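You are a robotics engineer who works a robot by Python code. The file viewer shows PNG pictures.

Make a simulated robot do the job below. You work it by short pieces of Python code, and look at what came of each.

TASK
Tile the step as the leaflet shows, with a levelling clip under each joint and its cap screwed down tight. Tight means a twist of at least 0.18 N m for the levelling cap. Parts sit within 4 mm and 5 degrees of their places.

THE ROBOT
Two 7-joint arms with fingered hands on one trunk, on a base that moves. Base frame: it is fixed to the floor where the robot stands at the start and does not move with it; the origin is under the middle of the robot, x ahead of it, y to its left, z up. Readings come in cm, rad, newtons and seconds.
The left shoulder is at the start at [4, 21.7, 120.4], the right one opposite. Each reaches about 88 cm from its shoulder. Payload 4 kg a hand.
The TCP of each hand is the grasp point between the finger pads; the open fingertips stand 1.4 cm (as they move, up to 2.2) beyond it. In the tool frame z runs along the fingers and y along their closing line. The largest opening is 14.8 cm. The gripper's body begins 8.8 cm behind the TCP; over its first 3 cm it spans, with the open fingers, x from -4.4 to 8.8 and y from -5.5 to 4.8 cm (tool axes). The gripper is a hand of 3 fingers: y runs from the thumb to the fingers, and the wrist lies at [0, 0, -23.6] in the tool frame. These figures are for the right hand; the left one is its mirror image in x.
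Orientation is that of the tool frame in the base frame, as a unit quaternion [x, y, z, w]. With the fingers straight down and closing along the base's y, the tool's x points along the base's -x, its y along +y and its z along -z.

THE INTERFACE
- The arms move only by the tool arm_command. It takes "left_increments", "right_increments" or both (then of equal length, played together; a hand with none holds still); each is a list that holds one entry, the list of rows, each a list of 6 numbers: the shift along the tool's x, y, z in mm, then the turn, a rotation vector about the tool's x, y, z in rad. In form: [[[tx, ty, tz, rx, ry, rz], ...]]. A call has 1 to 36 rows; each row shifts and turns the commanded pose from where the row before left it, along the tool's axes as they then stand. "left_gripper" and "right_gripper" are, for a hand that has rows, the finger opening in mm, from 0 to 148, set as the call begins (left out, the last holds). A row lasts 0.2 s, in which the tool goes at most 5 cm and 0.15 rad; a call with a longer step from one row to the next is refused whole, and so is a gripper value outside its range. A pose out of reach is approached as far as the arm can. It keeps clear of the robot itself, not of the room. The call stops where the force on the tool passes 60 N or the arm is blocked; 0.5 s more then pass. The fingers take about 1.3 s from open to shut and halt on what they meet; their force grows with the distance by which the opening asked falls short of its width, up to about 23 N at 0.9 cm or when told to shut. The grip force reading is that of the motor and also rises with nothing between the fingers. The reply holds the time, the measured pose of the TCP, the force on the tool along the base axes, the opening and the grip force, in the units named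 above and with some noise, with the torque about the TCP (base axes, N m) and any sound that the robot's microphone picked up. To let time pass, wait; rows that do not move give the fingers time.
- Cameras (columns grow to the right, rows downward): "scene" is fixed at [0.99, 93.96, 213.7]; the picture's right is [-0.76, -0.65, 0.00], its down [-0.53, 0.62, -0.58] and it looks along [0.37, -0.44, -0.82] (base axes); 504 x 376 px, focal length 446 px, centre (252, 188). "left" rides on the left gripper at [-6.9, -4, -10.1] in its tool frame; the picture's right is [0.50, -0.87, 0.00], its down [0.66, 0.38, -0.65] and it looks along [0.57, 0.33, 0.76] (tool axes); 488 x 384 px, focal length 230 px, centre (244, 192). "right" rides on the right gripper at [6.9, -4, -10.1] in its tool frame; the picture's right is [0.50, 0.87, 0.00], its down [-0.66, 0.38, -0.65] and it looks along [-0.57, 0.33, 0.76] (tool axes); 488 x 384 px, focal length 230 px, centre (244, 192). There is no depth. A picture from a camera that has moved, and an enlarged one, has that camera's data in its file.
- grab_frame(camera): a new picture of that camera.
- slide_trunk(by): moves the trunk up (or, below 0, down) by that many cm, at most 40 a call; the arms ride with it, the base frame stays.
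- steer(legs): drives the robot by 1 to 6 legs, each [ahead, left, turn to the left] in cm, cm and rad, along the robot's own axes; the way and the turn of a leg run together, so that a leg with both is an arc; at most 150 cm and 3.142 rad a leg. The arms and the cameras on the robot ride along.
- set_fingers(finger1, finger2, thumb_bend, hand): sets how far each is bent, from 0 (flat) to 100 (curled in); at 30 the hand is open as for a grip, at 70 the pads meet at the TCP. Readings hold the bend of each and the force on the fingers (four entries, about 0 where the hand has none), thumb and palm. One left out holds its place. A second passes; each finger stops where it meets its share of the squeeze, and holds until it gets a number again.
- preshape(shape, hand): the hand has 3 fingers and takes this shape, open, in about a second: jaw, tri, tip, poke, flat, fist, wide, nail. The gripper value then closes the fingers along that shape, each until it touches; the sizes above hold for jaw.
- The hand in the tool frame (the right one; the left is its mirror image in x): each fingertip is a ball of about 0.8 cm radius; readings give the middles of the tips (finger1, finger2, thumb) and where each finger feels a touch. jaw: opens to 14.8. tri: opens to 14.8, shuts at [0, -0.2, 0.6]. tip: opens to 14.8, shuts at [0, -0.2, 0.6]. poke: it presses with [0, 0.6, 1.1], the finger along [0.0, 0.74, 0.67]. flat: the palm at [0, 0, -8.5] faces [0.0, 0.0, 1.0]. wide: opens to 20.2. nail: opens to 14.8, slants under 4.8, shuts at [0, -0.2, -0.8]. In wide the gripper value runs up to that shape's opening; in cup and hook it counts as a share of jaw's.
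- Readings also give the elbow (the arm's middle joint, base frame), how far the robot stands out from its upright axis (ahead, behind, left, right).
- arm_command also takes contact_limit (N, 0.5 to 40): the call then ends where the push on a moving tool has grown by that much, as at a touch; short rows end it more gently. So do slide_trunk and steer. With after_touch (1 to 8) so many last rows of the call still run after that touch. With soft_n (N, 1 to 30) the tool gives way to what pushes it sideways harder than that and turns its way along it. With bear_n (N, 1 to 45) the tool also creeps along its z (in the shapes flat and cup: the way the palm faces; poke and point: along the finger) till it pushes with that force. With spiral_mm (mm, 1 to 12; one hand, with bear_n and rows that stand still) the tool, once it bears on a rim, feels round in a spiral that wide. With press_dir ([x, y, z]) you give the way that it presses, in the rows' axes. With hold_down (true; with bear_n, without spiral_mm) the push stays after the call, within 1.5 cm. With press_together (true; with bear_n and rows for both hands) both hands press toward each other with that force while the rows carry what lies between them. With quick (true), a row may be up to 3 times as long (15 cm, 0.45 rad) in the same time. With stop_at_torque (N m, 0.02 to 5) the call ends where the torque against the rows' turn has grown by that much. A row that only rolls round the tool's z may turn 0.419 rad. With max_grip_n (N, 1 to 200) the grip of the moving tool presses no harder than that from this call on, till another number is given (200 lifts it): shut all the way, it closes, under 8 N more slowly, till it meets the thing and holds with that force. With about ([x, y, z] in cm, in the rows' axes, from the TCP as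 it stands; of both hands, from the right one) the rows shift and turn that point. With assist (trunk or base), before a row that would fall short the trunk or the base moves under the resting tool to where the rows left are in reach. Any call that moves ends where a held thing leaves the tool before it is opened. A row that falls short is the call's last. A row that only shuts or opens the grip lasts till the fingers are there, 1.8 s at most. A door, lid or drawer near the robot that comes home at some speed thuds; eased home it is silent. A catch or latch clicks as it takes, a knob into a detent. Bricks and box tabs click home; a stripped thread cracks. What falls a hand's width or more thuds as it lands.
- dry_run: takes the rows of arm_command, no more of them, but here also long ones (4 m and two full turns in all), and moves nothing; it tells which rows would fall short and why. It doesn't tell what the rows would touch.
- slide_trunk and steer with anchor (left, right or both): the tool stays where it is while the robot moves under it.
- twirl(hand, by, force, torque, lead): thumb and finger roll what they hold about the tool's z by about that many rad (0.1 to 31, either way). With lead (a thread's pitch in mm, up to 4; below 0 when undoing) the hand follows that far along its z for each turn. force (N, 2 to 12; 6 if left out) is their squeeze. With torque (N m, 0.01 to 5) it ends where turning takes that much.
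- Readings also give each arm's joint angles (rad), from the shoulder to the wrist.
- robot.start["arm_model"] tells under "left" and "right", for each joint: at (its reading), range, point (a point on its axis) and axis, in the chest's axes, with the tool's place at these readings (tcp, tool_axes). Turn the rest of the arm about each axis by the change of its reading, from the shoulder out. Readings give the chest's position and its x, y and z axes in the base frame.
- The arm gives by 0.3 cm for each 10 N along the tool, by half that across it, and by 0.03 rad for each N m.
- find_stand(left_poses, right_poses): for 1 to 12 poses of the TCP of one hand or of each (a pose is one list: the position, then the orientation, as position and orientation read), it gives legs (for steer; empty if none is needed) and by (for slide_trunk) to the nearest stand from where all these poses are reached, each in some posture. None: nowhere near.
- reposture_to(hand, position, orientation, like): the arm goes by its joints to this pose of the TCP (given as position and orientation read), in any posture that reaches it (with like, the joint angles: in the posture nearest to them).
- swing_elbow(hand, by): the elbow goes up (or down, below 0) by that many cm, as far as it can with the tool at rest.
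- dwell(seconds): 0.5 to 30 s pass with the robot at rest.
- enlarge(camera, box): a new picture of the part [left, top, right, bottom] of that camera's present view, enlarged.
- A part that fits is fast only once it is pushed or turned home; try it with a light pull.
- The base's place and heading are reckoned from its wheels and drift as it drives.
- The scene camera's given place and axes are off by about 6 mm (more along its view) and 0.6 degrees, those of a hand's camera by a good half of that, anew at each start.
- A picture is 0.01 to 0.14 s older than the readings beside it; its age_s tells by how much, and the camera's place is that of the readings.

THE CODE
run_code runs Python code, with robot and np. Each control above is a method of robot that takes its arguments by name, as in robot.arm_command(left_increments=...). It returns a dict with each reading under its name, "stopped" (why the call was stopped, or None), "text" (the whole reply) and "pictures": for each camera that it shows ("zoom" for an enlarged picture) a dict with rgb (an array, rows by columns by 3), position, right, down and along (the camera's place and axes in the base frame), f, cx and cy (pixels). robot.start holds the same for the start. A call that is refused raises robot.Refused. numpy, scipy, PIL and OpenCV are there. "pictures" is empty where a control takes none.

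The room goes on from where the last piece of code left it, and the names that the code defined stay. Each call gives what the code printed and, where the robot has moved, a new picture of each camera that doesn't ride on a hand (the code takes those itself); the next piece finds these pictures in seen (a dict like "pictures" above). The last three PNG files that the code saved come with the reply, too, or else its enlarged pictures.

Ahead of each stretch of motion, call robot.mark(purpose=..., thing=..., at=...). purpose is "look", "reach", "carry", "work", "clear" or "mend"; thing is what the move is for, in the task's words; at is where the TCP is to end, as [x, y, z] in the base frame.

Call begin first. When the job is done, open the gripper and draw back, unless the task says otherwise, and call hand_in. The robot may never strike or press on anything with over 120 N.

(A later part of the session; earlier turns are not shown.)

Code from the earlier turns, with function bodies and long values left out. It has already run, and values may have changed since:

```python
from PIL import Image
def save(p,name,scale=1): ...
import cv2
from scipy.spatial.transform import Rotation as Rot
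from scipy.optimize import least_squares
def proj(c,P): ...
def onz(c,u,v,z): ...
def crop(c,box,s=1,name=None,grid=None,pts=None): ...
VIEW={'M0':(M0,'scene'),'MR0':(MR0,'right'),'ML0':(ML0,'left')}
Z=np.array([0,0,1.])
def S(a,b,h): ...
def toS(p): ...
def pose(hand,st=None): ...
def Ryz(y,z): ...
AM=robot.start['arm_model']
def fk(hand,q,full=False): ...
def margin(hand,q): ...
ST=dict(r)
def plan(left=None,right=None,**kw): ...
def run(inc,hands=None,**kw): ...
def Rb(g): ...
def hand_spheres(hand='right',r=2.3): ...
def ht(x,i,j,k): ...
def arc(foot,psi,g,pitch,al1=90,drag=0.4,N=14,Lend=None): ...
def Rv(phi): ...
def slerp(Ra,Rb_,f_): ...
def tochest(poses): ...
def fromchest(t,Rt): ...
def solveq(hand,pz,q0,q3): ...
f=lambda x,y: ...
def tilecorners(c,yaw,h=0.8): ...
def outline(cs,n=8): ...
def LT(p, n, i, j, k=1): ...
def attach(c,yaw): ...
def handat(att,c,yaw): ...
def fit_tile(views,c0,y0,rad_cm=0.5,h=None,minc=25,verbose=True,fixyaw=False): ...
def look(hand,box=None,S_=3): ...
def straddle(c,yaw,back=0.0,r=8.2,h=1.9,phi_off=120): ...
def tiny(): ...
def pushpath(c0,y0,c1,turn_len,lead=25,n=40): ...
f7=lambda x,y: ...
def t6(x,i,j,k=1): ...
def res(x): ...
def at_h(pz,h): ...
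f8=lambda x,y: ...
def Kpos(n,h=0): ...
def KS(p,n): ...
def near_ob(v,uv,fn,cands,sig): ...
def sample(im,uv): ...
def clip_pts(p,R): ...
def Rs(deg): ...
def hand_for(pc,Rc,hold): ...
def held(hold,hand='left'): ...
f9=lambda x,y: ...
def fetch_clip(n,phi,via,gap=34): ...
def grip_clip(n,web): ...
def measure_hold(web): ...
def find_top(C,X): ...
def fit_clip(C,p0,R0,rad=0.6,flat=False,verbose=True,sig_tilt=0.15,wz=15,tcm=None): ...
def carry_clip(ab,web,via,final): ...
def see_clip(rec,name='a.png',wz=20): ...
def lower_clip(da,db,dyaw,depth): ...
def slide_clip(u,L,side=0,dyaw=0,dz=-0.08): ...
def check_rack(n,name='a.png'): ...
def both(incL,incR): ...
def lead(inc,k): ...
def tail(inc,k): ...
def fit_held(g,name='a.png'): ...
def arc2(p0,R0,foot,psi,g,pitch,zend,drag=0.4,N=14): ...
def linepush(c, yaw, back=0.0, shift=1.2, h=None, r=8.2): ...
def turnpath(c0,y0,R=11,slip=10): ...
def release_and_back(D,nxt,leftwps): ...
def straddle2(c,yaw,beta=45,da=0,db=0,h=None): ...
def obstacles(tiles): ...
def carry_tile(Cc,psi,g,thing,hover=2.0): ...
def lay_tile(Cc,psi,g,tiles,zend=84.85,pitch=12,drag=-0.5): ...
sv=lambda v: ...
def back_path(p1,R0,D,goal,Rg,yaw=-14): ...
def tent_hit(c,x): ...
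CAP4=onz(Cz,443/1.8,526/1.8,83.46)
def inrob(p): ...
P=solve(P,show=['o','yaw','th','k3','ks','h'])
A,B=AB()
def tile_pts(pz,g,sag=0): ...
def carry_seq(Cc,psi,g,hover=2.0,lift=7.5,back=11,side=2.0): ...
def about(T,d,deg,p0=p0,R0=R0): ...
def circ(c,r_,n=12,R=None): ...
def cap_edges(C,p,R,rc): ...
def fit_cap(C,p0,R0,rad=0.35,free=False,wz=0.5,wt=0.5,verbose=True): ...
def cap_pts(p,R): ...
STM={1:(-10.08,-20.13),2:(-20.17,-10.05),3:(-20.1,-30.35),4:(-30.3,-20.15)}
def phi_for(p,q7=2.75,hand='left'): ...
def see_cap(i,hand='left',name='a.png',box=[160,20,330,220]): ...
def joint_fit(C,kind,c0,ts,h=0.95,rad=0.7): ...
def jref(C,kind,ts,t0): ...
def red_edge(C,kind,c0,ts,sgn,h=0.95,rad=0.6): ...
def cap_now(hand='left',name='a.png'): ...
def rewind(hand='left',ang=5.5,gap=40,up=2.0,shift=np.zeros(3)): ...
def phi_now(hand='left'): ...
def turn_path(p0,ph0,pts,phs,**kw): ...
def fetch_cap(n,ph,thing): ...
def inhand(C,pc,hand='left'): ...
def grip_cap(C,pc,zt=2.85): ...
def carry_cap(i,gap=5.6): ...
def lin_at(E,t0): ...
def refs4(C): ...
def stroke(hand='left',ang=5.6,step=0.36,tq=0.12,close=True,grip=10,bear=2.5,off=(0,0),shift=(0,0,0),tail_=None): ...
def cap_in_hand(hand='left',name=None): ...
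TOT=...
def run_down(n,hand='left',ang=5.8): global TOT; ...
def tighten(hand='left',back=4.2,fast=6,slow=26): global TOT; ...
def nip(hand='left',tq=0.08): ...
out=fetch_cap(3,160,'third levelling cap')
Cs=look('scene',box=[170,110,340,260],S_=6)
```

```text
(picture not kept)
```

```python
chold=grip_cap(*out)
if max(abs(chold[0]),abs(chold[1]))<0.3 and 2<ST['left_finger_gap']<2.8:
    o=carry_cap(3)
    if o: Cw,pcw,tt=o
tiny()
```

```text
offset [0.02 0.14 2.96]
t 399.1 stopped: None | 
left S [-22.99  37.91  -1.45] F [0.3, -0.1, 0.1] M [0.03, -0.01, 0.03] gap 2.52 grip 12.2 ff [9.5, 9.9, 0.0, 0.0, 8.9, 0.0] q [1.78, 1.56, -2.24, 1.32, -1.82, 1.32, -0.64]
   left_mean force [-0.02, 0.0, 0.22]
   left_touch [[-0.88, 0.71, 0.52], [1.18, 0.65, 0.49], [0.1, -1.36, 0.5]]
   right_mean force [-0.29, -0.15, 0.24]
   left joints allow a turn about the tool's z of [2.269, -3.491]
cap [-23.048  37.685  -4.415] tilt a,b [ 1.07 -0.24] [48 30 27] mad 0.52 radii [1.405 0.541 2.013]
held [ 0.22 -0.04  2.77]
294.73750737254755 24 every row is in reach
t 405.1 stopped: None | 
left S [-20.3  -30.6   11.33] F [0.6, 0.6, -1.2] M [-0.02, 0.01, -0.03] gap 2.53 grip 8.2 ff [6.0, 7.5, 0.1, 0.0, 6.0, 0.0] q [1.58, 0.23, -1.6, 1.25, -2.15, 1.87, 2.79]
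   left_touch [[-0.82, 0.72, 0.47], [1.36, 0.67, 0.53], [0.1, -1.4, 0.54]]
   left joints allow a turn about the tool's z of [5.76, -0.524]
cap [-19.817 -30.31    8.535] tilt a,b [0.03 1.01] [43 30 28] mad 0.47 radii [1.405 0.541 2.013]
held [ 0.24 -0.05  2.79]
[992.576 459.87 ] [-20.041 -30.015   3.1  ]
at 405 s; pictures: scene, a.png, b.png, t.png
```

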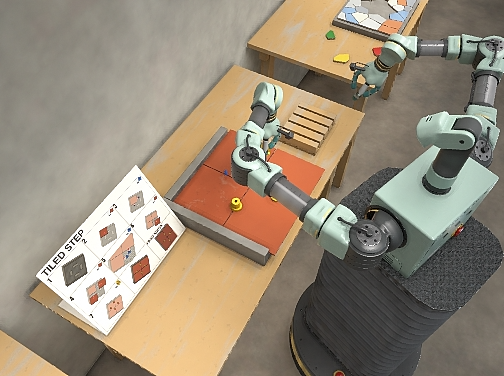

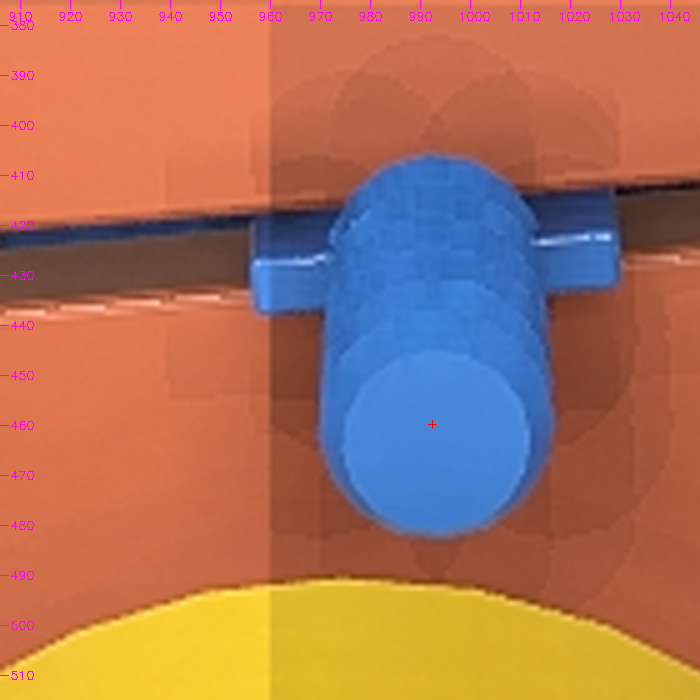

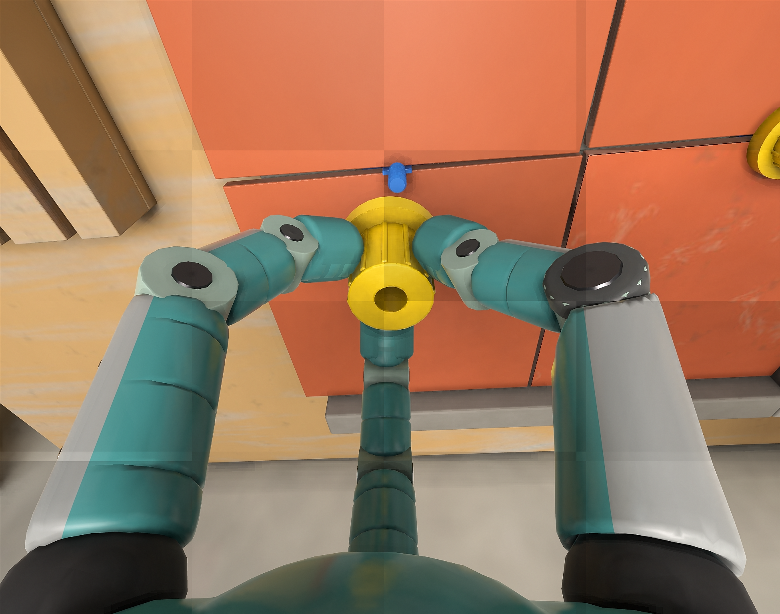

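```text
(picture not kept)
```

```python
st=onz(Cw,993.2,463.5,P['oz']+3.1); print(toS(st),toS(st)-toS(pcw))
def refs3(C):
    e=red_edge(C,'b',-40.3,np.arange(-30,-2,0.7),-1); rb=joint_fit(C,'b',-20.1,np.arange(-28,-21,0.4)); rb=np.c_[rb[:,0],rb[:,1:].mean(1)] if len(rb) else rb
    return jref(C,'a',np.arange(-39.5,-21,0.4),-30), lin_at(e[e[:,0]<-21],-23), lin_at(e[e[:,0]>-19],-15), lin_at(rb,-23)
ref1=refs3(Cw); print(ref1); s1=toS(st)
d=st-pcw; d[2]+=0.6; pl,Rl=pose('left'); Rn=Rot.from_rotvec(A*np.radians(0.7))*Rl; q=pl+d+Rl.apply(chold)-Rn.apply(chold)
r=run(plan(left=[(q-Z*d[2]*0.6,Rn),(q,Rn)],v=1.1,ease=2))
Cw=look('left',S_=4); pl,Rl=pose('left'); pcw,Rcw=fit_cap(Cw,pl+Rl.apply(chold),Rot.identity(),rad=0.5)
ref2=refs3(Cw); print(ref2); print([None if (u is None or v is None) else round(s1[k]+v-u-toS(pcw)[k],3) for u,v,k in zip(ref1,ref2,(0,1,1,1))])
crop(Cw,[0,0,1952,1536],0.4,'b.png'); tiny()
```

```text
[-19.964 -30.009   3.1  ] [-0.148  0.301 -5.435]
(-20.024347582960537, -40.19648484848484, -40.02618677831854, -20.05803571428571)
t 406.9 stopped: None | 
left S [-20.49 -30.19   6.65] F [-0.3, 0.2, -0.7] M [0.02, 0.01, -0.02] gap 2.53 grip 7.9 ff [6.0, 7.6, 0.0, 0.0, 6.0, 0.1] q [1.5, 0.22, -1.62, 1.25, -2.18, 1.81, 2.82]
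   left_touch [[-0.9, 0.74, 0.52], [1.24, 0.76, 0.56], [0.14, -1.42, 0.55]]
   left joints allow a turn about the tool's z of [5.934, -0.524]
cap [-19.982 -30.142   3.694] tilt a,b [-0.52  0.03] [44 30 27] mad 0.43 radii [1.405 0.541 2.013]
(-20.009747880267224, -40.343636363636364, -40.167503924646795, -20.289741758241767)
[np.float64(0.032), np.float64(-0.014), np.float64(-0.008), np.float64(-0.098)]
at 407 s; pictures: scene, b.png, t.png
```

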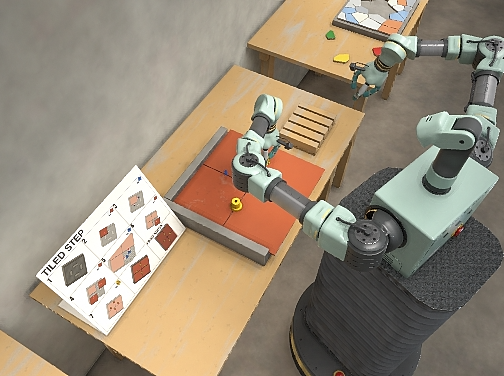

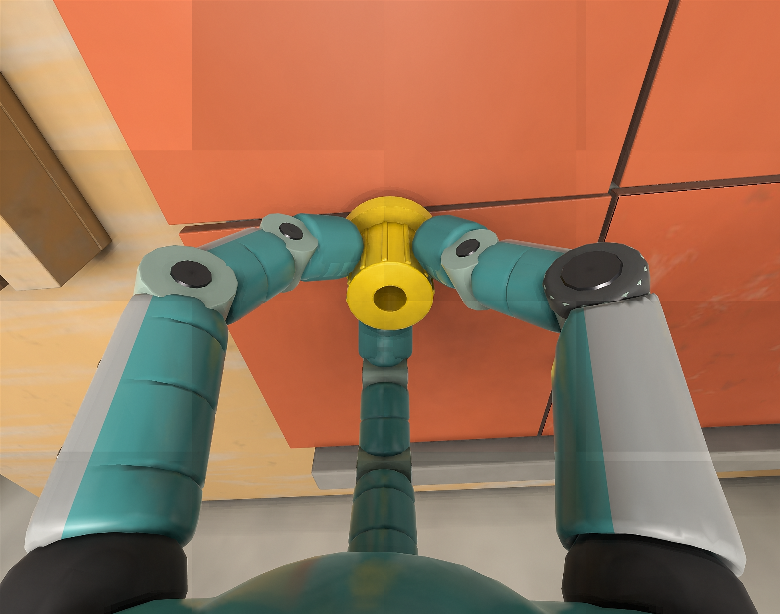

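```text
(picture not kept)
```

```python
pl,Rl=pose('left'); q=pl+A*0.03-B*0.05
r=run(plan(left=[(q-Z*0.2,Rl),(q-Z*2.6,Rl)],v=0.25,ease=0),contact_limit=3)
h=cap_in_hand(); hb=toS(pose('left')[0])[2]-h[2]; print('cap bottom',hb); TOT=0
if r['stopped'] and hb<2.55:
    robot.mark(purpose='work',thing='screw the levelling cap down',at=S(*STM[3],3.5).round(1).tolist())
    r,tn=stroke(ang=5.7,close=False,off=h[:2]*0.9); TOT+=tn; h=cap_in_hand(name='b.png')
tiny()
```

```text
t 409.4 stopped: stopped in row 10 (left hand): the force on the tool changed by as much as was asked; the commanded pose now lies on the row's line, as far along as the tool got | 
left S [-20.27 -30.22   4.92] F [0.8, 0.0, 1.4] M [0.01, -0.01, 0.01] gap 2.51 grip 10.6 ff [7.3, 10.4, 0.0, 0.0, 8.3, 0.0] q [1.47, 0.22, -1.62, 1.23, -2.19, 1.78, 2.82]
   left_touch [[-0.88, 0.77, 0.47], [1.3, 0.78, 0.49], [0.1, -1.38, 0.57]]
   left joints allow a turn about the tool's z of [5.934, -0.524]
   stopped in row 10 (left hand) the force on the tool changed by as much as was asked; the commanded pose now lies on the row's line, as far along as the tool got
cap [-19.802 -30.122   2.236] tilt a,b [-0.16 -0.1 ] [44 30 28] mad 0.42 radii [1.405 0.541 2.013]
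cap in hand [ 0.19 -0.05  2.78]
cap bottom 2.1411057586140565
t 413.7 stopped: None | 
left S [-20.24 -30.32   4.59] F [1.1, -1.1, 1.0] M [-0.02, -0.06, 0.04] gap 2.61 grip 11.8 ff [8.0, 10.4, 0.0, 0.0, 7.5, 0.1] q [1.68, 0.16, -2.05, 1.23, -1.7, 1.41, -2.76]
   left_touch [[-0.96, 0.82, 0.46], [1.25, 0.79, 0.49], [0.17, -1.27, 0.47]]
   left joints allow a turn about the tool's z of [0.175, -6.109]
dz -0.33 turned 5.70
cap [-20.027 -30.013   1.806] tilt a,b [-0.54  0.11] [46 30 27] mad 0.49 radii [1.405 0.541 2.013]
cap in hand [0.18 0.   2.72]
at 414 s; pictures: scene, b.png, t.png
```

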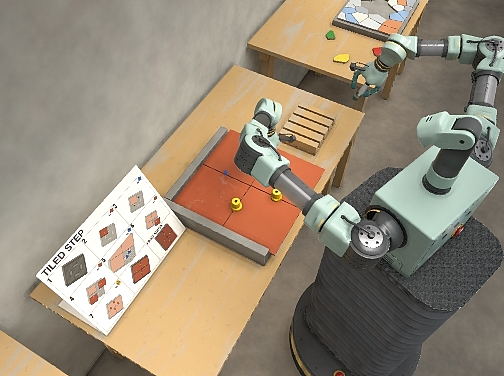

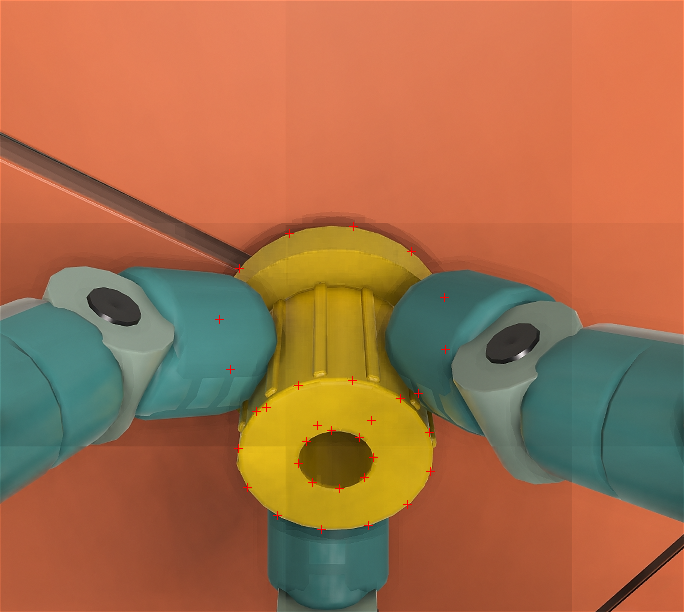

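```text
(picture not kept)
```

```python
r=run_down(3,ang=5.7); h=cap_in_hand(name='a.png')
Cs=look('scene',box=[170,110,340,260],S_=6); save(Cs,'b.png')
for c_ in [(-30.25,-10.03),(-10,-30.25),(-30.3,-30.3)]: fit_tile([Cs],c_,0,rad_cm=0.3)
tiny()
```

```text
t 418.4 stopped: None | 
left S [-20.37 -30.19   4.67] F [0.4, 0.0, -0.1] M [0.01, -0.02, 0.0] gap 4.02 grip 0.0 ff [0.0, 0.1, 0.0, 0.0, 0.1, 0.0] q [1.48, 0.21, -1.66, 1.22, -2.15, 1.74, 2.84]
   left joints allow a turn about the tool's z of [5.934, -0.175]
cap [-19.944 -30.229   1.758] tilt a,b [-0.35  0.09] [41 30 31] mad 0.36 radii [1.405 0.541 2.013]
cap in hand [ 0.08 -0.04  2.87]
t 424.5 stopped: None | 
left S [-20.39 -30.26   4.25] F [-2.2, -1.2, 2.1] M [0.0, 0.03, 0.03] gap 2.34 grip 9.8 ff [7.6, 8.7, 0.0, 0.0, 10.4, 0.0] q [1.67, 0.15, -2.06, 1.21, -1.7, 1.4, -2.75]
   left_touch [[-1.15, 0.81, 0.44], [1.29, 0.79, 0.54], [0.07, -1.26, 0.5]]
   left joints allow a turn about the tool's z of [0.175, -6.109]
dz -0.42 turned 5.70
TOTAL 11.397535082001275
t 429.1 stopped: None | 
left S [-20.19 -30.33   4.26] F [-0.9, 0.6, 0.1] M [0.04, 0.04, 0.02] gap 3.94 grip 0.0 ff [0.0, 0.1, 0.1, 0.1, 0.0, 0.0] q [1.5, 0.2, -1.72, 1.21, -2.09, 1.69, 2.86]
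   left joints allow a turn about the tool's z of [5.934, -0.175]
cap [-19.948 -30.187   1.548] tilt a,b [-0.47  0.09] [43 30 31] mad 0.44 radii [1.405 0.541 2.013]
cap in hand [ 0.06 -0.05  2.69]
t 434.0 stopped: None | 
left S [-20.28 -30.17   3.97] F [2.3, -0.5, 1.4] M [0.0, -0.01, 0.03] gap 2.25 grip 10.3 ff [9.2, 9.5, 0.0, 0.1, 10.4, 0.0] q [1.67, 0.15, -2.07, 1.21, -1.68, 1.38, -2.75]
   left_touch [[-1.19, 0.48, 0.56], [1.05, 0.48, 0.59], [-0.03, -1.45, 0.59]]
   left joints allow a turn about the tool's z of [0.175, -6.109]
dz -0.29 turned 5.70
TOTAL 17.099975173218755
t 438.8 stopped: None | 
left S [-20.26 -30.22   4.07] F [0.6, -0.9, -0.4] M [-0.03, 0.04, 0.02] gap 4.02 grip 0.1 ff [0.0, 0.0, 0.0, 0.1, 0.0, 0.0] q [1.51, 0.2, -1.75, 1.21, -2.06, 1.65, 2.87]
   left joints allow a turn about the tool's z of [5.934, -0.175]
cap [-19.911 -30.082   1.152] tilt a,b [-0.41  0.06] [43 30 31] mad 0.45 radii [1.405 0.541 2.013]
cap in hand [0.05 0.01 2.74]
t 444.9 stopped: None | 
left S [-20.18 -30.28   3.58] F [0.7, -0.3, 0.8] M [-0.04, 0.02, 0.03] gap 2.32 grip 7.7 ff [6.7, 6.9, 0.0, 0.0, 6.9, 0.1] q [1.67, 0.14, -2.08, 1.21, -1.68, 1.37, -2.75]
   left_touch [[-1.23, 0.6, 0.58], [1.26, 0.6, 0.59], [-0.16, -1.26, 0.56]]
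   left joints allow a turn about the tool's z of [0.175, -6.109]
dz -0.49 turned 5.70
TOTAL 22.79856663537851
cap [-20.01  -30.114   0.898] tilt a,b [-0.81 -0.45] [45 30 29] mad 0.46 radii [1.405 0.541 2.013]
cap in hand [-0.06 -0.06  2.7 ]
tile [-30.271 -10.035] yaw -0.34 {0: (2, -0.004), 1: (24, 0.001), 2: (1, -0.005), 3: (1, 0.07)} mad 0.002
tile [-10.029 -30.165] yaw -0.05 {2: (5, -0.0), 3: (24, -0.001)} mad 0.001
tile [-30.256 -30.214] yaw -0.97 {1: (12, -0.001), 2: (24, -0.0)} mad 0.001
at 445 s; pictures: scene, a.png, b.png, t.png
```

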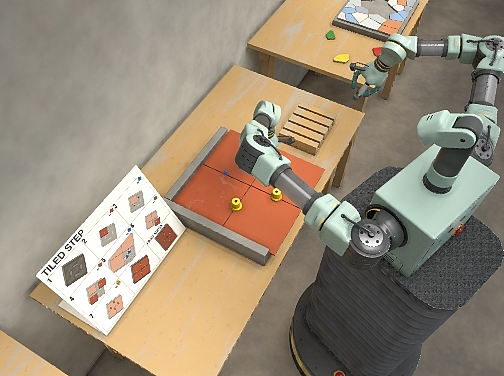

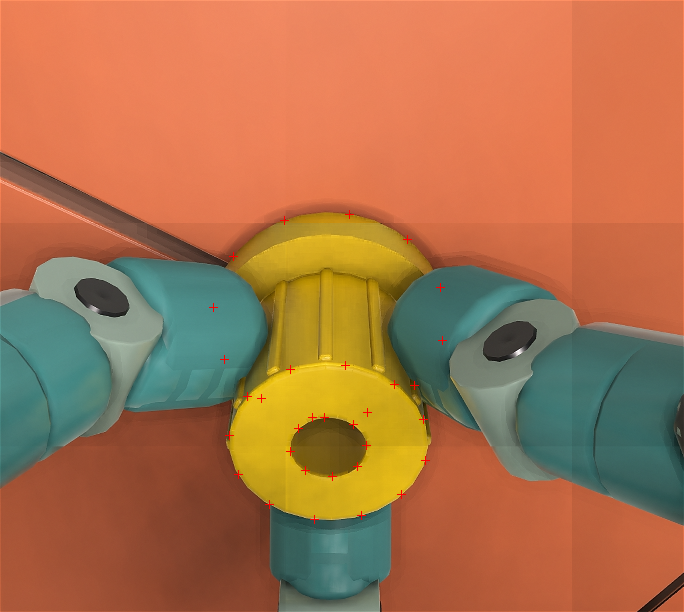

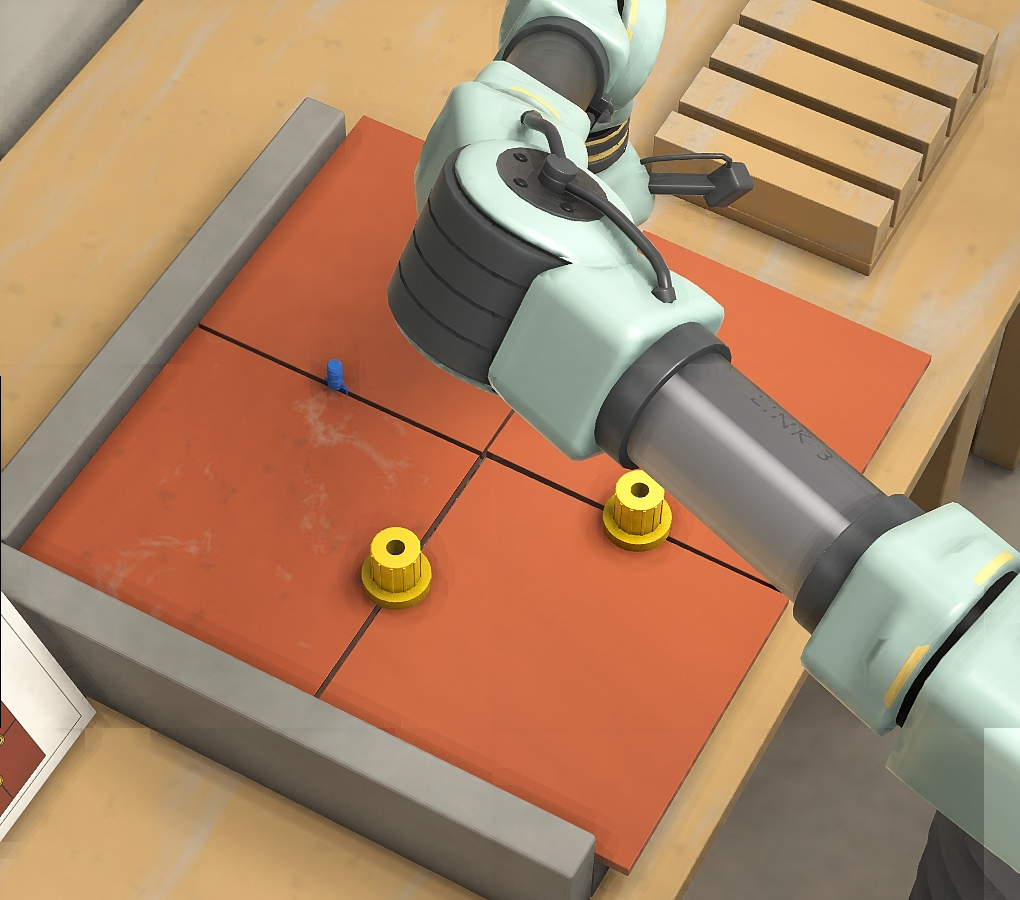

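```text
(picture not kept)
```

```python
def tighten(hand='left',back=4.2,fast=8,slow=24,tq=0.27):
    global TOT
    rewind(hand,ang=back,up=1.0); h=cap_in_hand(hand)
    r,tn=stroke(hand,tq=tq,grip=18,bear=2,off=h[:2]*0.5,shift=(h[0]*0.5,h[1]*0.5,np.clip(h[2]-2.75,-0.2,0.2)),tail_=[0.1]+[0.2]*fast+[0.08]*slow); TOT+=tn; print('TOTAL',TOT); return r
r=tighten(); h=cap_in_hand(name='a.png'); tiny()
```

```text
t 448.9 stopped: None | 
left S [-20.13 -30.21   3.63] F [-0.3, 0.0, -0.7] M [-0.02, 0.01, 0.01] gap 4.03 grip 0.0 ff [0.0, 0.1, 0.1, 0.0, 0.0, 0.1] q [1.58, 0.18, -1.9, 1.2, -1.88, 1.52, 1.41]
   left joints allow a turn about the tool's z of [4.363, -1.92]
cap [-19.977 -30.414   0.833] tilt a,b [0.09 0.33] [48 30 29] mad 0.37 radii [1.405 0.541 2.013]
cap in hand [0.04 0.03 2.78]
t 457.3 stopped: stopped in row 27 (left hand): the torque grew by the amount asked; the commanded pose is now the measured one | 
left S [-20.29 -30.18   3.27] F [-2.5, 1.1, 0.7] M [0.03, -0.01, 0.22] gap 2.42 grip 18.3 ff [18.2, 18.4, 0.1, 0.0, 14.4, 0.0] q [1.65, 0.15, -2.05, 1.2, -1.72, 1.4, -1.46]
   left_touch [[-1.07, 0.78, 0.5], [1.19, 0.74, 0.52], [-0.04, -1.31, 0.51]]
   left joints allow a turn about the tool's z of [1.396, -4.538]
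   stopped in row 27 (left hand) the torque grew by the amount asked; the commanded pose is now the measured one
dz -0.36 turned 2.90
TOTAL 25.69858900881735
cap [-20.224 -30.156   0.82 ] tilt a,b [ 0.05 -0.76] [48 30 27] mad 0.53 radii [1.405 0.541 2.013]
cap in hand [-0.04  0.07  2.6 ]
at 457 s; pictures: scene, a.png, t.png
```

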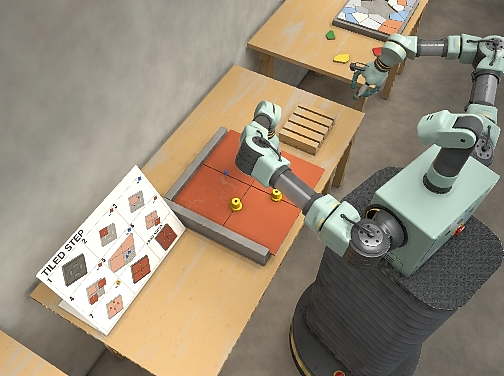

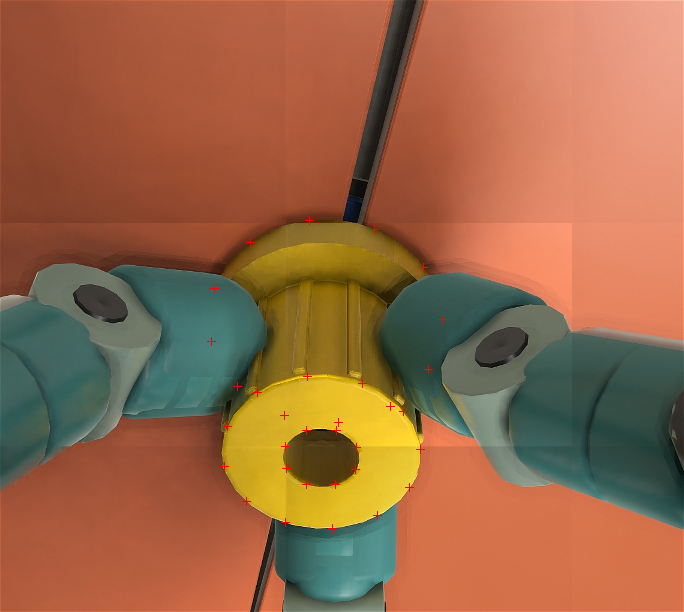

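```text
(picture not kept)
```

```python
r=nip(tq=0.07); tiny()
print(AM['right']); print(ST['stands out'], ST['robot x, y, heading'], ST['chest position'], ST['trunk travel left (down, up)'])
print(toS(CAP4) if len(np.shape(CAP4))==1 else CAP4)
```

```text
t 458.5 stopped: stopped in row 4 (left hand): the torque grew by the amount asked; the commanded pose is now the measured one | 
left S [-20.31 -30.16   3.28] F [-2.2, 0.4, 0.0] M [-0.03, 0.0, 0.27] gap 2.33 grip 17.9 ff [18.8, 18.6, 0.0, 0.1, 14.2, 0.0] q [1.65, 0.14, -2.05, 1.2, -1.71, 1.4, -1.52]
   left_touch [[-1.24, 0.73, 0.51], [1.12, 0.75, 0.53], [-0.06, -1.15, 0.49]]
   left joints allow a turn about the tool's z of [1.396, -4.887]
   stopped in row 4 (left hand) the torque grew by the amount asked; the commanded pose is now the measured one
turned 0.05498747364740714
{'at': [1.72857, 0.18832, -1.31877, 1.88653, -2.12913, 2.23507, 2.51903], 'range': [[-1.15192, 2.96706], [-0.40143, 2.56563], [-2.56563, 2.56563], [0.03491, 2.51327], [-2.86234, 2.86234], [-2.86234, 2.86234], [-3.00197, 3.00197]], 'point': [[3.78, -14.73, 0.03], [3.78, -21.74, 0.02], [14.41, -23.79, 1.73], [39.62, -25.72, 6.54], [41.03, -16.82, 9.15], [37.84, 1.36, 13.18], [37.85, 1.37, 7.68]], 'axis': [[0.0, -1.0, -0.0007], [0.1588, 0.0007, -0.9873], [0.9699, -0.1872, 0.1559], [-0.1999, -0.2457, 0.9485], [-0.1687, 0.9622, 0.2137], [-0.7015, 0.5079, -0.5], [0.001, 0.0018, -1.0]], 'slides': [False, False, False, False, False, False, False], 'tcp': [37.86, 1.4, -10.39], 'tool_axes': [[-1.0, 0.0028, -0.001], [0.0028, 1.0, 0.0018], [0.001, 0.0018, -1.0]]}
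[63.6, 27.6, 32.1, 61.3] [5.26, 17.71, -0.164] [5.37, 17.35, 120.31] [-37.4, 13.2]
[16.345 26.095 -0.96 ]
at 458 s; pictures: scene, t.png
```

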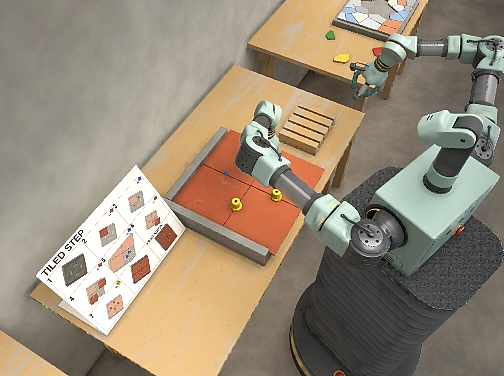

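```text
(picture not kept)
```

```python
Cs=look('scene',S_=3); save(Cs,'a.png',0.8)
def arm_pts(hand,q=None):
    q=np.array(ST[hand+'_joint angles']) if q is None else q
    t,Rt,pts,axs=fk(hand,q,True); cp=np.array(ST['chest position']); Rc=np.array(ST['chest axes']).T
    return Rc@t+cp,Rc@Rt,pts@Rc.T+cp,axs@Rc.T
Cz=look('scene',box=[220,85,504,290],S_=5)
im=crop(Cz,[0,0,1420,1025],1)
for hand in('left','right'):
    t,Rt,pts,axs=arm_pts(hand); print(hand,t-pose(hand)[0]); print(np.array([toS(p) for p in pts]).round(1))
    for p,a in zip(pts,axs):
        u=proj(Cz,p); cv2.circle(im,tuple(u.astype(int)),3,(255,0,0),-1); cv2.line(im,tuple(proj(Cz,p-a*5).astype(int)),tuple(proj(Cz,p+a*5).astype(int)),(255,0,0),1)
    rr=6*Cz['f']/((pts[5]-Cz['position'])@Cz['along']); cv2.circle(im,tuple(proj(Cz,pts[5]).astype(int)),int(rr),(0,0,255),1)
    rr=8*Cz['f']/((pts[3]-Cz['position'])@Cz['along']); cv2.circle(im,tuple(proj(Cz,pts[3]).astype(int)),int(rr),(0,0,255),1)
Image.fromarray(im).save('b.png'); tiny()
```

```text
left [-0.099 -0.073  0.308]
[[-66.7  -2.6  35.9]
 [-64.2   4.   36. ]
 [-53.6   1.7  36.8]
 [-29.1  -6.2  37.4]
 [-24.3 -13.8  34.6]
 [-20.3 -30.7  27.2]
 [-20.4 -30.6  21.7]]
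right [-0.052  0.077  0.096]
[[-76.9 -30.   35.9]
 [-79.3 -36.6  35.9]
 [-78.9 -47.3  38.2]
 [-75.  -72.2  43.4]
 [-65.7 -72.4  42.4]
 [-47.9 -66.7  39.3]
 [-46.  -66.8  34.1]]
at 458 s; pictures: a.png, b.png, t.png
```

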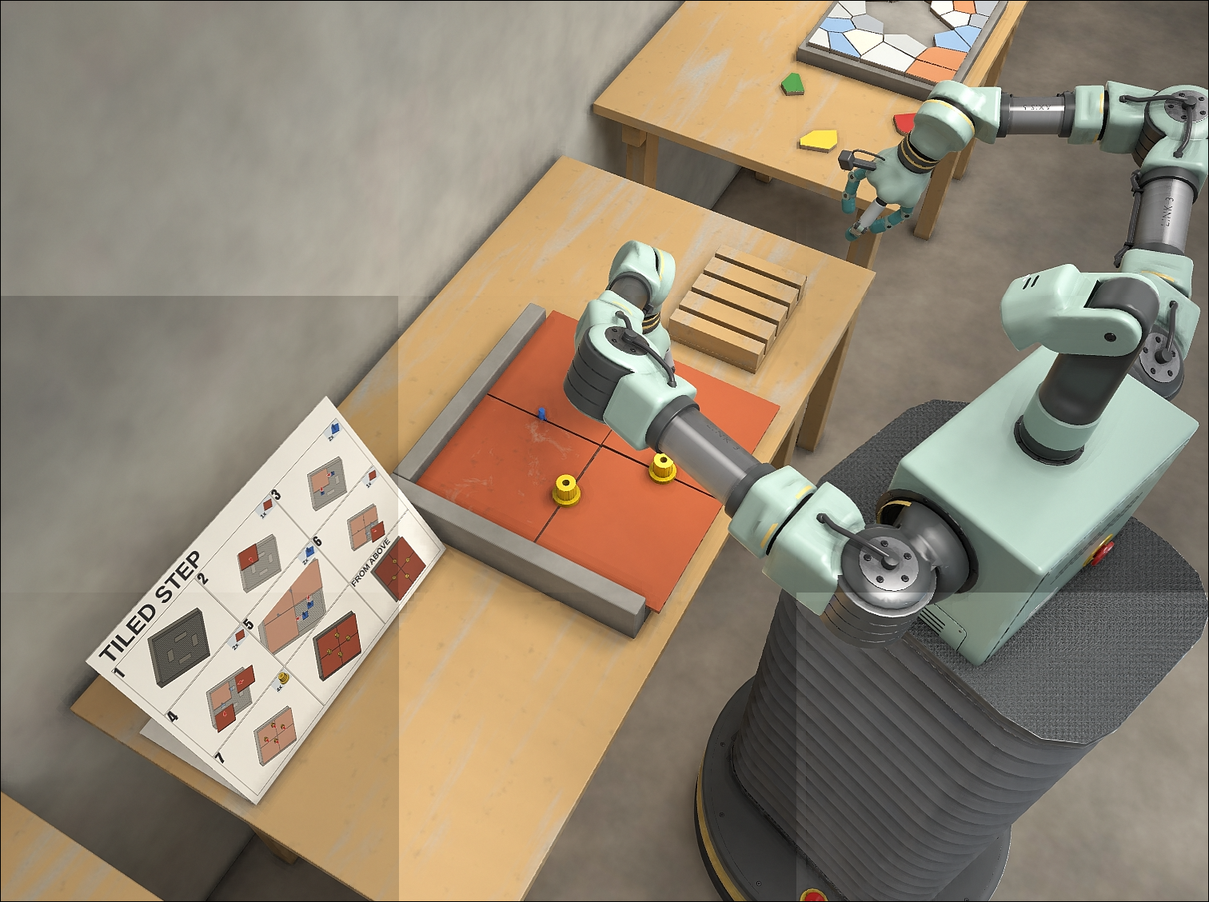

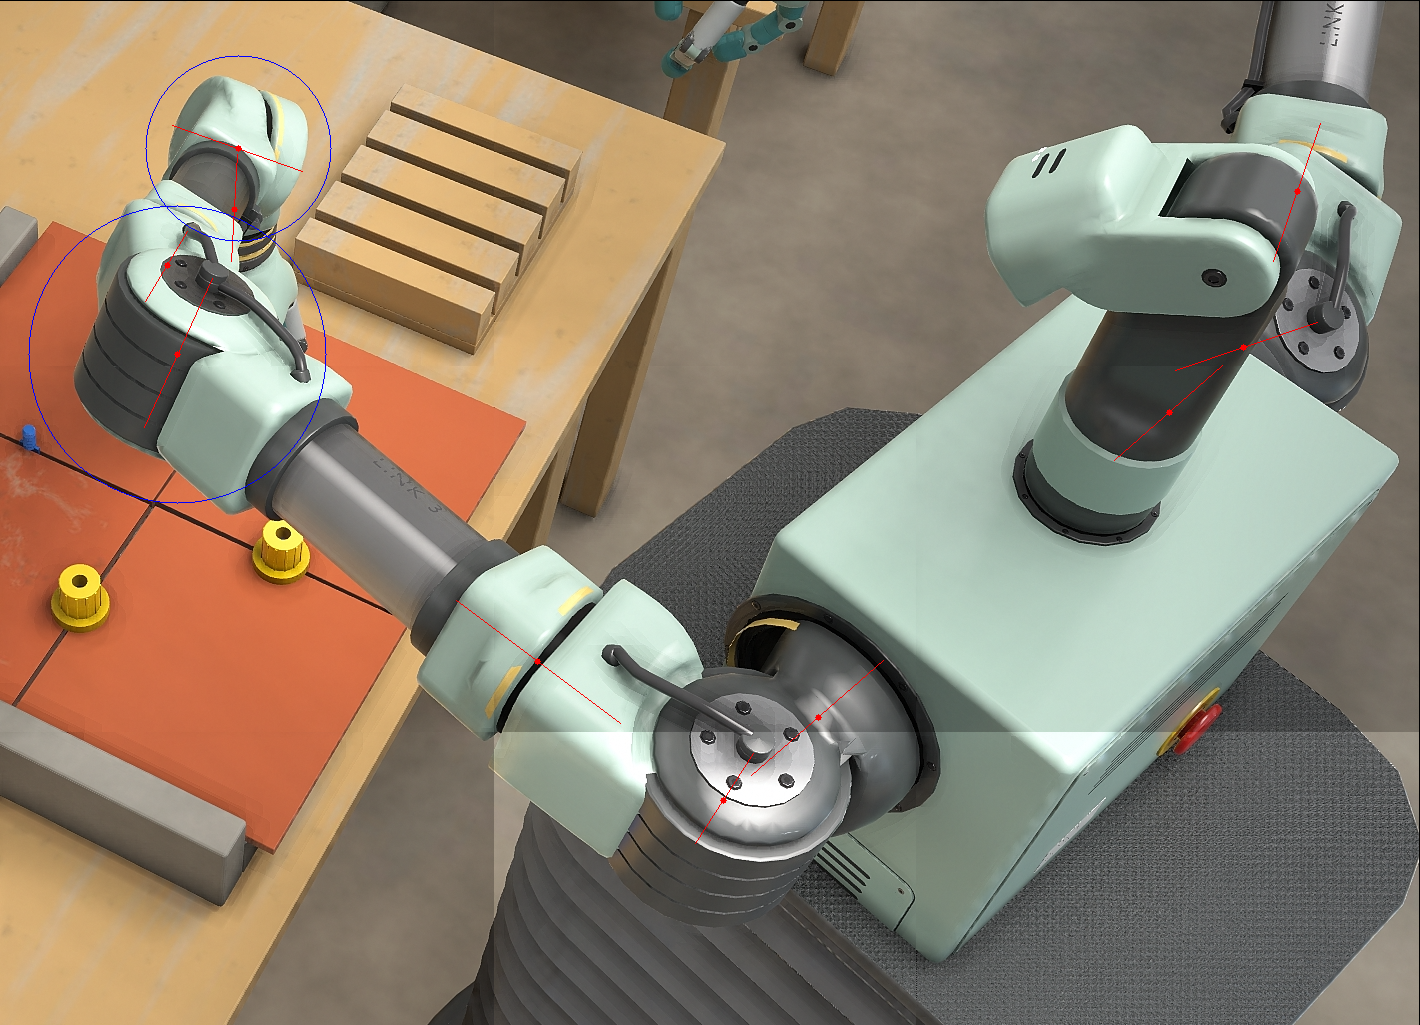

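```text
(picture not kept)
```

```python
Cz=look('scene',box=[0,250,260,376],S_=5); crop(Cz,[0,0,1300,630],1,'a.png',grid=50)
C2=look('scene',box=[230,0,504,200],S_=5); crop(C2,[0,0,1370,1000],1,'b.png',grid=50)
for u,v in [(700,205),(742,168),(207,897),(255,835)]: print(toS(onz(Cs,u/0.8,v/0.8,0)).round(1))
print(toS(Cs['position']))
for nm,u,v,h in [('board TR',327,397,21.8),('board TL',85,660,21.8),('board BL',257,804,-4.4),('board BR',446,551,-4.4),('plate back',140,733,-4.4),('table back left',71,708,-4.4),('table back right',562,156,-4.4),('table front right',875,271,-4.4),('table front',523,900,-4.4),('left tab',0,793,-4.4),('left tab',163,900,-4.4)]:
    print(nm,toS(onz(Cs,u/0.8,v/0.8,P['oz']+h)).round(1))
print(list(VIEW.keys()))
tiny()
```

```text
[  26.5 -165.3  -84.4]
[  22.6 -186.5  -84.4]
[ 23.2  54.1 -84.4]
[ 22.7  40.7 -84.4]
[-64.534  61.592 129.595]
board TR [ 7.1  3.6 21.8]
board TL [ 7.5 45.5 21.8]
board BL [-7.7 45.4 -4.4]
board BR [-7.9  3.8 -4.4]
plate back [11.4 45.6 -4.4]
table back left [21.6 47.4 -4.4]
table back right [ 21.6 -79.8  -4.4]
table front right [-41.8 -80.2  -4.4]
table front [-42.4  39.   -4.4]
left tab [21.2 59.9 -4.4]
left tab [-5.3 59.6 -4.4]
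['M0', 'MR0', 'ML0', 'MR1', 'ML1', 'MR2', 'MR3', 'MR4', 'MR5', 'ML2', 'ML3', 'Z1', 'ML4', 'ML5', 'Z2', 'ML6', 'ML7', 'ML8', 'ML9']
at 458 s; pictures: a.png, b.png, t.png
```

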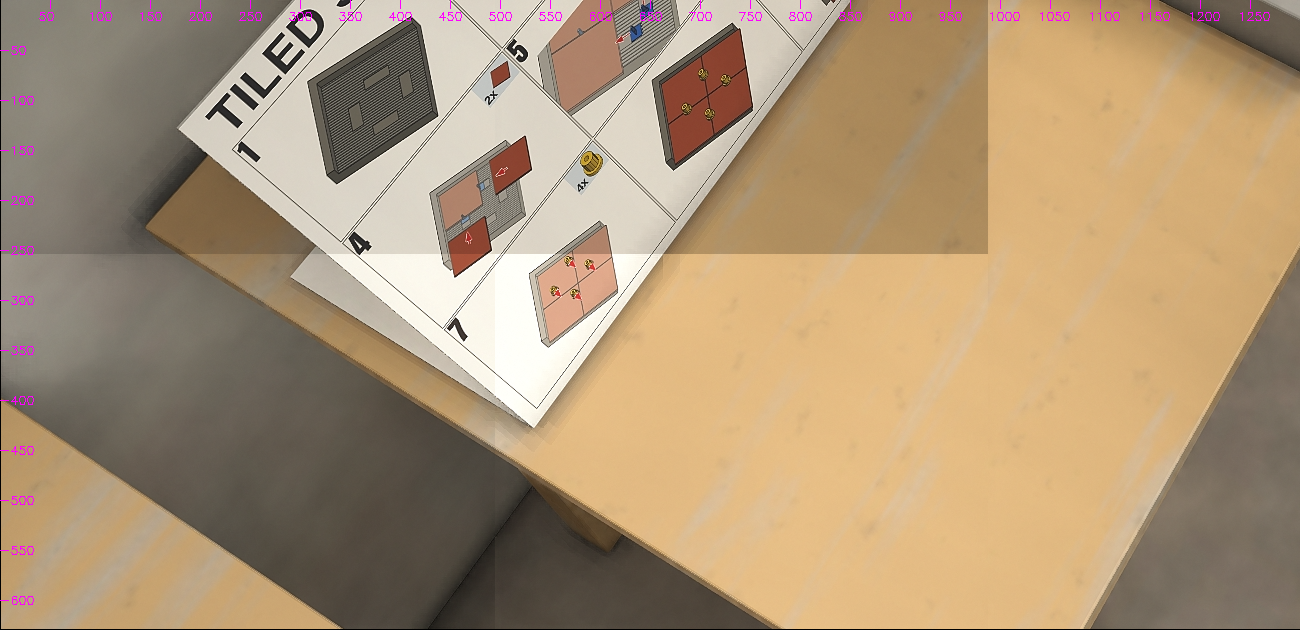

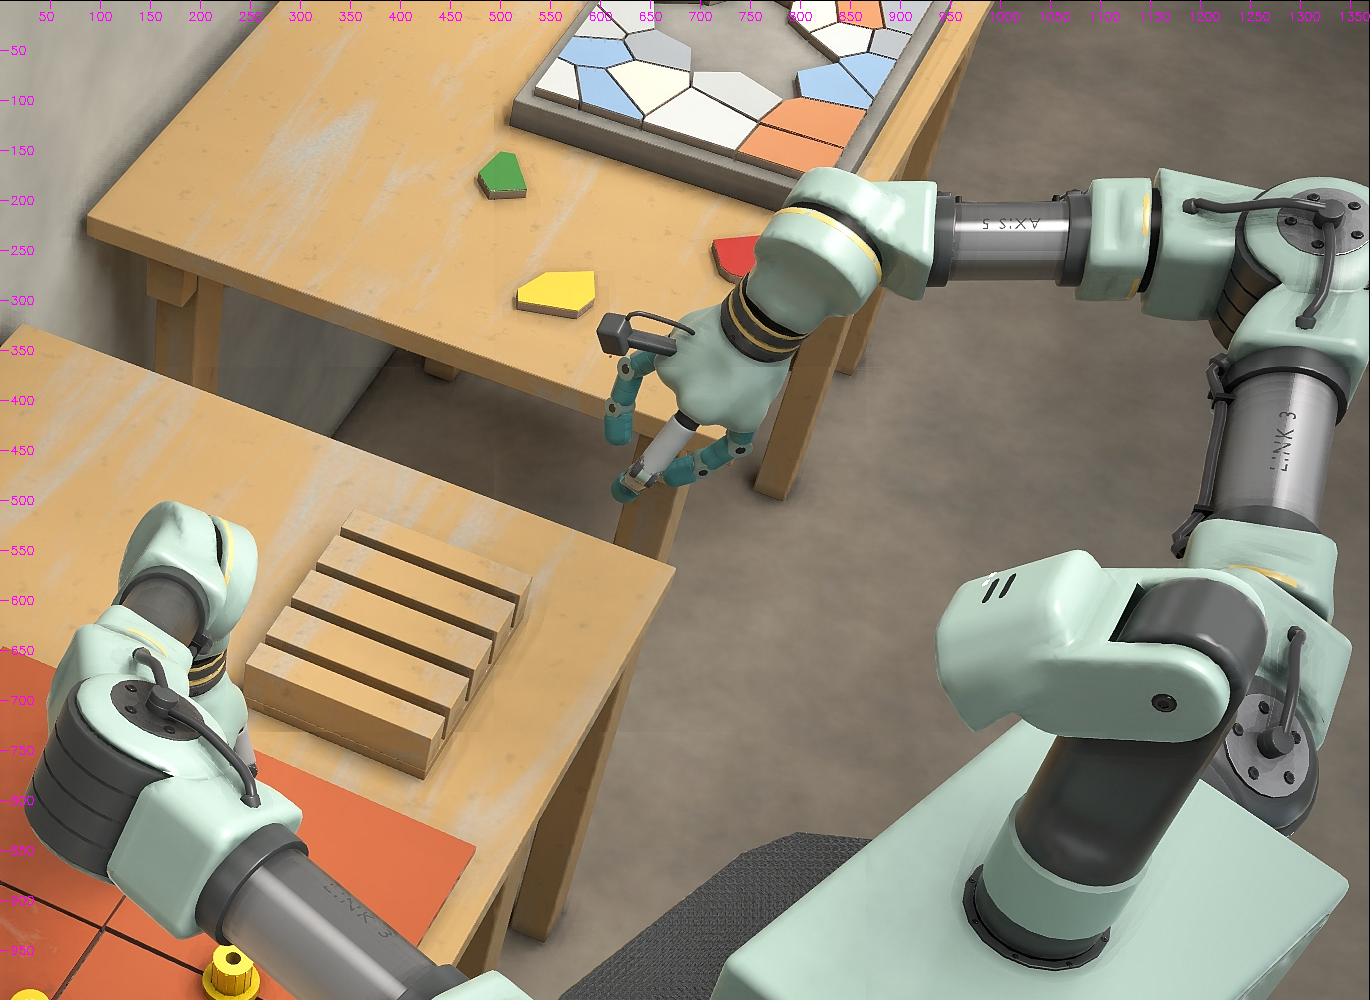

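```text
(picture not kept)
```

```python
def seg_d(X,a,b):
    a,b=np.array(a,float),np.array(b,float); t=np.clip((X-a)@(b-a)/((b-a)@(b-a)),0,1); return np.linalg.norm(X-a-t[:,None]*(b-a),axis=1)
def poly_d(X,V):
    V=np.array(V,float); n=np.cross(V[1]-V[0],V[2]-V[0]); n/=np.linalg.norm(n); ins=np.ones(len(X),bool); d=np.full(len(X),1e9)
    for a,b in zip(V,np.roll(V,-1,0)):
        ins&=(np.cross(b-a,X-a)@n)>=0; d=np.minimum(d,seg_d(X,a,b))
    return np.where(ins,np.abs((X-V[0])@n),d)
def box_d(X,lo,hi): return np.linalg.norm(np.maximum(np.maximum(np.array(lo)-X,X-np.array(hi)),0),axis=1)
def world_d(X):
    o={'wall':22.6-X[:,0],'board':poly_d(X,[(-7.7,3.5,-4.4),(-7.7,45.6,-4.4),(7.4,45.6,21.8),(7.4,3.5,21.8)])-0.3,
       'gus':np.minimum(*[poly_d(X,[(-7,b,-4.4),(10.2,b,-4.4),(4.1,b,16.1)]) for b in(12.2,37.6)])-0.3,
       'table':box_d(X,(-42.3,-80,-8),(21.7,47.7,-4.35)),'step':np.minimum(np.minimum(box_d(X,(-38.2,0,-5),(2.9,2.9,3)),box_d(X,(0,-38.2,-5),(2.9,0,3))),box_d(X,(-40.4,-40.4,-5),(0,0,1.0))),
       'caps':np.min([seg_d(X,(*STM[i],1),(*STM[i],3.0))-1.9 for i in (2,3,4)],0),'rack':box_d(X,(-33.3,-72,-5),(-17.3,-48.2,0.6))}
    return o
def body_spheres(hand,q,r=2.95):
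    t,Rt,pts,axs=fk(hand,q,True); C_=[];Rr_=[];N=[]
    for c,r_,n in hand_spheres(hand,r):
        if n!='wrist': C_.append(t+Rt@c); Rr_.append(r_); N.append(n)
    w,e,s_=pts[5],pts[3],pts[1]; u=(e-w)/np.linalg.norm(e-w)
    for k in(-1.2,1.2): C_.append(w+axs[5]*k); Rr_.append(4.6); N.append('wrist')
    for d,r_ in [(3,4.2),(5.5,3.9),(8,3.2),(11,3.0),(14,3.0),(17,4.0),(20,4.8),(24,5.2)]: C_.append(w+u*d); Rr_.append(r_); N.append('fore')
    C_.append(e); Rr_.append(6.8); N.append('elbow')
    for f in np.linspace(0.15,0.85,6): C_.append(e+(s_-e)*f); Rr_.append(5.2); N.append('upper')
    return np.array(C_),np.array(Rr_),N
def stand_T(st):  # (a,b,heading deg,chest z) -> chest origin and rotation in step coordinates
    return np.array([st[0],st[1],st[3]-P['oz']]),Rot.from_euler('z',st[2],degrees=True).as_matrix()
def clear_q(hand,q,st,r=2.95,skip=()):
    C_,Rr_,N=body_spheres(hand,q,r); o,Rh=stand_T(st); X=C_@Rh.T+o; out={}
    for k,d in world_d(X).items():
        if k in skip: continue
        i=(d-Rr_).argmin(); out[k]=(round(float(d[i]-Rr_[i]),1),N[i])
    return out
def ik_sw(hand,p,Rm,st,sw,q0,iters=60):
    """pose in step coordinates; sw = swivel of the elbow from straight up, about shoulder->wrist"""
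    o,Rh=stand_T(st); pc=Rh.T@(p-o); Rc=Rh.T@Rm; lo,hi=np.array(AM[hand]['range']).T
    def res(q):
        t,Rt,pts,axs=fk(hand,q,True); return np.concatenate([(t-pc)/10,Rot.from_matrix(Rt@Rc.T).as_rotvec(),[0.5*((swivel(pts)-sw+np.pi)%(2*np.pi)-np.pi)]])
    so=least_squares(res,np.clip(q0,lo+0.01,hi-0.01),bounds=(lo,hi),max_nfev=iters); return so.x,np.linalg.norm(so.fun)
def swivel(pts):
    u=pts[5]-pts[1]; u/=np.linalg.norm(u); up=Z-u*u[2]; up/=np.linalg.norm(up); e=pts[3]-pts[1]; return np.arctan2(e@np.cross(u,up),e@up)
def RvS(phi,z=(0,0,-1)):
    a=np.radians(phi); return Ryz([np.cos(a),np.sin(a),0],z).as_matrix()
for hand in('left','right'): print(hand,'swivel now',np.degrees(swivel(fk(hand,np.array(ST[hand+'_joint angles']),True)[2])))
print(AM['left']['range'])
cp4=np.array([16.345,26.095,-1.2])
for zs in (120,126,133):
  for ca in (-61.5,-63):
    st=(ca,18,-90,zs)
    for sw in (0,-30,-60):
        best=None
        for q0 in ([1.7,1.6,-2.4,1.0,-1.8,1.3,-0.5],[2.7,1.5,-2.0,1.0,-1.5,1.3,0],[0.8,1.6,-2.4,1.0,-1.5,1.3,0]):
            q,e=ik_sw('left',cp4,RvS(240),st,np.radians(sw),np.array(q0))
            if best is None or e-0.01*margin('left',q)[0]<best[0]: best=(e-0.01*margin('left',q)[0],q,e)
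        c=clear_q('left',best[1],st); print(zs,ca,sw,'e %.3f'%best[2],best[1].round(2),{k:v for k,v in c.items() if v[0]<4 and k!='table'})
```

```text
left swivel now -64.00983957292219
right swivel now 76.8848451841143
[[-1.15192, 2.96706], [-0.40143, 2.56563], [-2.56563, 2.56563], [0.03491, 2.51327], [-2.86234, 2.86234], [-2.86234, 2.86234], [-3.00197, 3.00197]]
120 -61.5 0 e 0.000 [ 0.75  1.87 -2.35  1.03 -0.23  0.88  0.61] {'wall': (1.2, 'wrist'), 'board': (2.2, 'fore')}
120 -61.5 -30 e 0.000 [ 1.2   2.03 -2.29  1.03 -0.97  1.    0.95] {'wall': (1.5, 'wrist'), 'board': (1.7, 'fore')}
120 -61.5 -60 e 0.000 [ 1.56  2.16 -2.13  1.03 -1.61  1.29  1.05] {'wall': (1.6, 'wrist'), 'board': (0.9, 'fore')}
120 -63 0 e 0.000 [ 0.86  1.84 -2.45  0.92 -0.26  0.97  0.59] {'wall': (1.2, 'wrist'), 'board': (1.8, 'fore')}
120 -63 -30 e 0.000 [ 1.26  1.99 -2.35  0.92 -0.95  1.07  0.88] {'wall': (1.5, 'wrist'), 'board': (1.4, 'fore')}
120 -63 -60 e 0.000 [ 1.6   2.11 -2.16  0.92 -1.59  1.32  0.97] {'wall': (1.6, 'wrist'), 'board': (0.6, 'fore')}
126 -61.5 0 e 0.095 [ 0.96  1.79 -2.57  1.06 -0.19  0.66  0.72] {'wall': (3.0, 'finger'), 'board': (1.5, 'fore')}
126 -61.5 -30 e 0.026 [ 1.51  1.99 -2.57  0.94 -1.01  0.93  0.98] {'wall': (2.1, 'wrist'), 'board': (1.7, 'fore')}
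126 -61.5 -60 e 0.000 [ 1.79  2.12 -2.36  0.9  -1.6   1.22  1.02] {'wall': (1.6, 'wrist'), 'board': (1.1, 'fore')}
126 -63 0 e 0.141 [ 0.93  1.76 -2.57  1.03 -0.17  0.64  0.73] {'wall': (3.2, 'finger'), 'board': (0.8, 'fore')}
126 -63 -30 e 0.072 [ 1.56  1.99 -2.57  0.9  -1.07  0.94  0.99] {'wall': (2.9, 'finger'), 'board': (1.0, 'fore')}
126 -63 -60 e 0.000 [ 1.87  2.08 -2.42  0.76 -1.57  1.26  0.92] {'wall': (1.5, 'wrist'), 'board': (0.9, 'fore')}
133 -61.5 0 e 0.000 [-0.89  1.3  -0.67  0.6  -0.25  0.93  0.59] {'wall': (1.2, 'wrist'), 'board': (2.0, 'fore')}
133 -61.5 -30 e 0.273 [ 1.92  2.17 -2.57  0.94 -1.56  0.91  1.17] {'wall': (3.5, 'finger'), 'board': (0.0, 'fore'), 'gus': (3.6, 'cam')}
133 -61.5 -60 e 0.067 [ 2.11  2.15 -2.57  0.74 -1.68  1.13  0.98] {'wall': (2.7, 'wrist'), 'board': (0.6, 'fore')}
133 -63 0 e 0.000 [-0.55  1.2  -0.99  0.24 -0.32  1.19  0.52] {'wall': (1.1, 'wrist'), 'board': (0.8, 'fore')}
133 -63 -30 e 0.306 [ 1.97  2.16 -2.57  0.88 -1.58  0.93  1.13] {'wall': (3.7, 'finger'), 'board': (-0.6, 'fore'), 'gus': (3.3, 'cam')}
133 -63 -60 e 0.108 [ 2.16  2.14 -2.57  0.66 -1.7   1.14  0.94] {'wall': (3.0, 'finger'), 'board': (-0.1, 'fore')}
at 458 s; pictures: none, as the robot has not moved
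```

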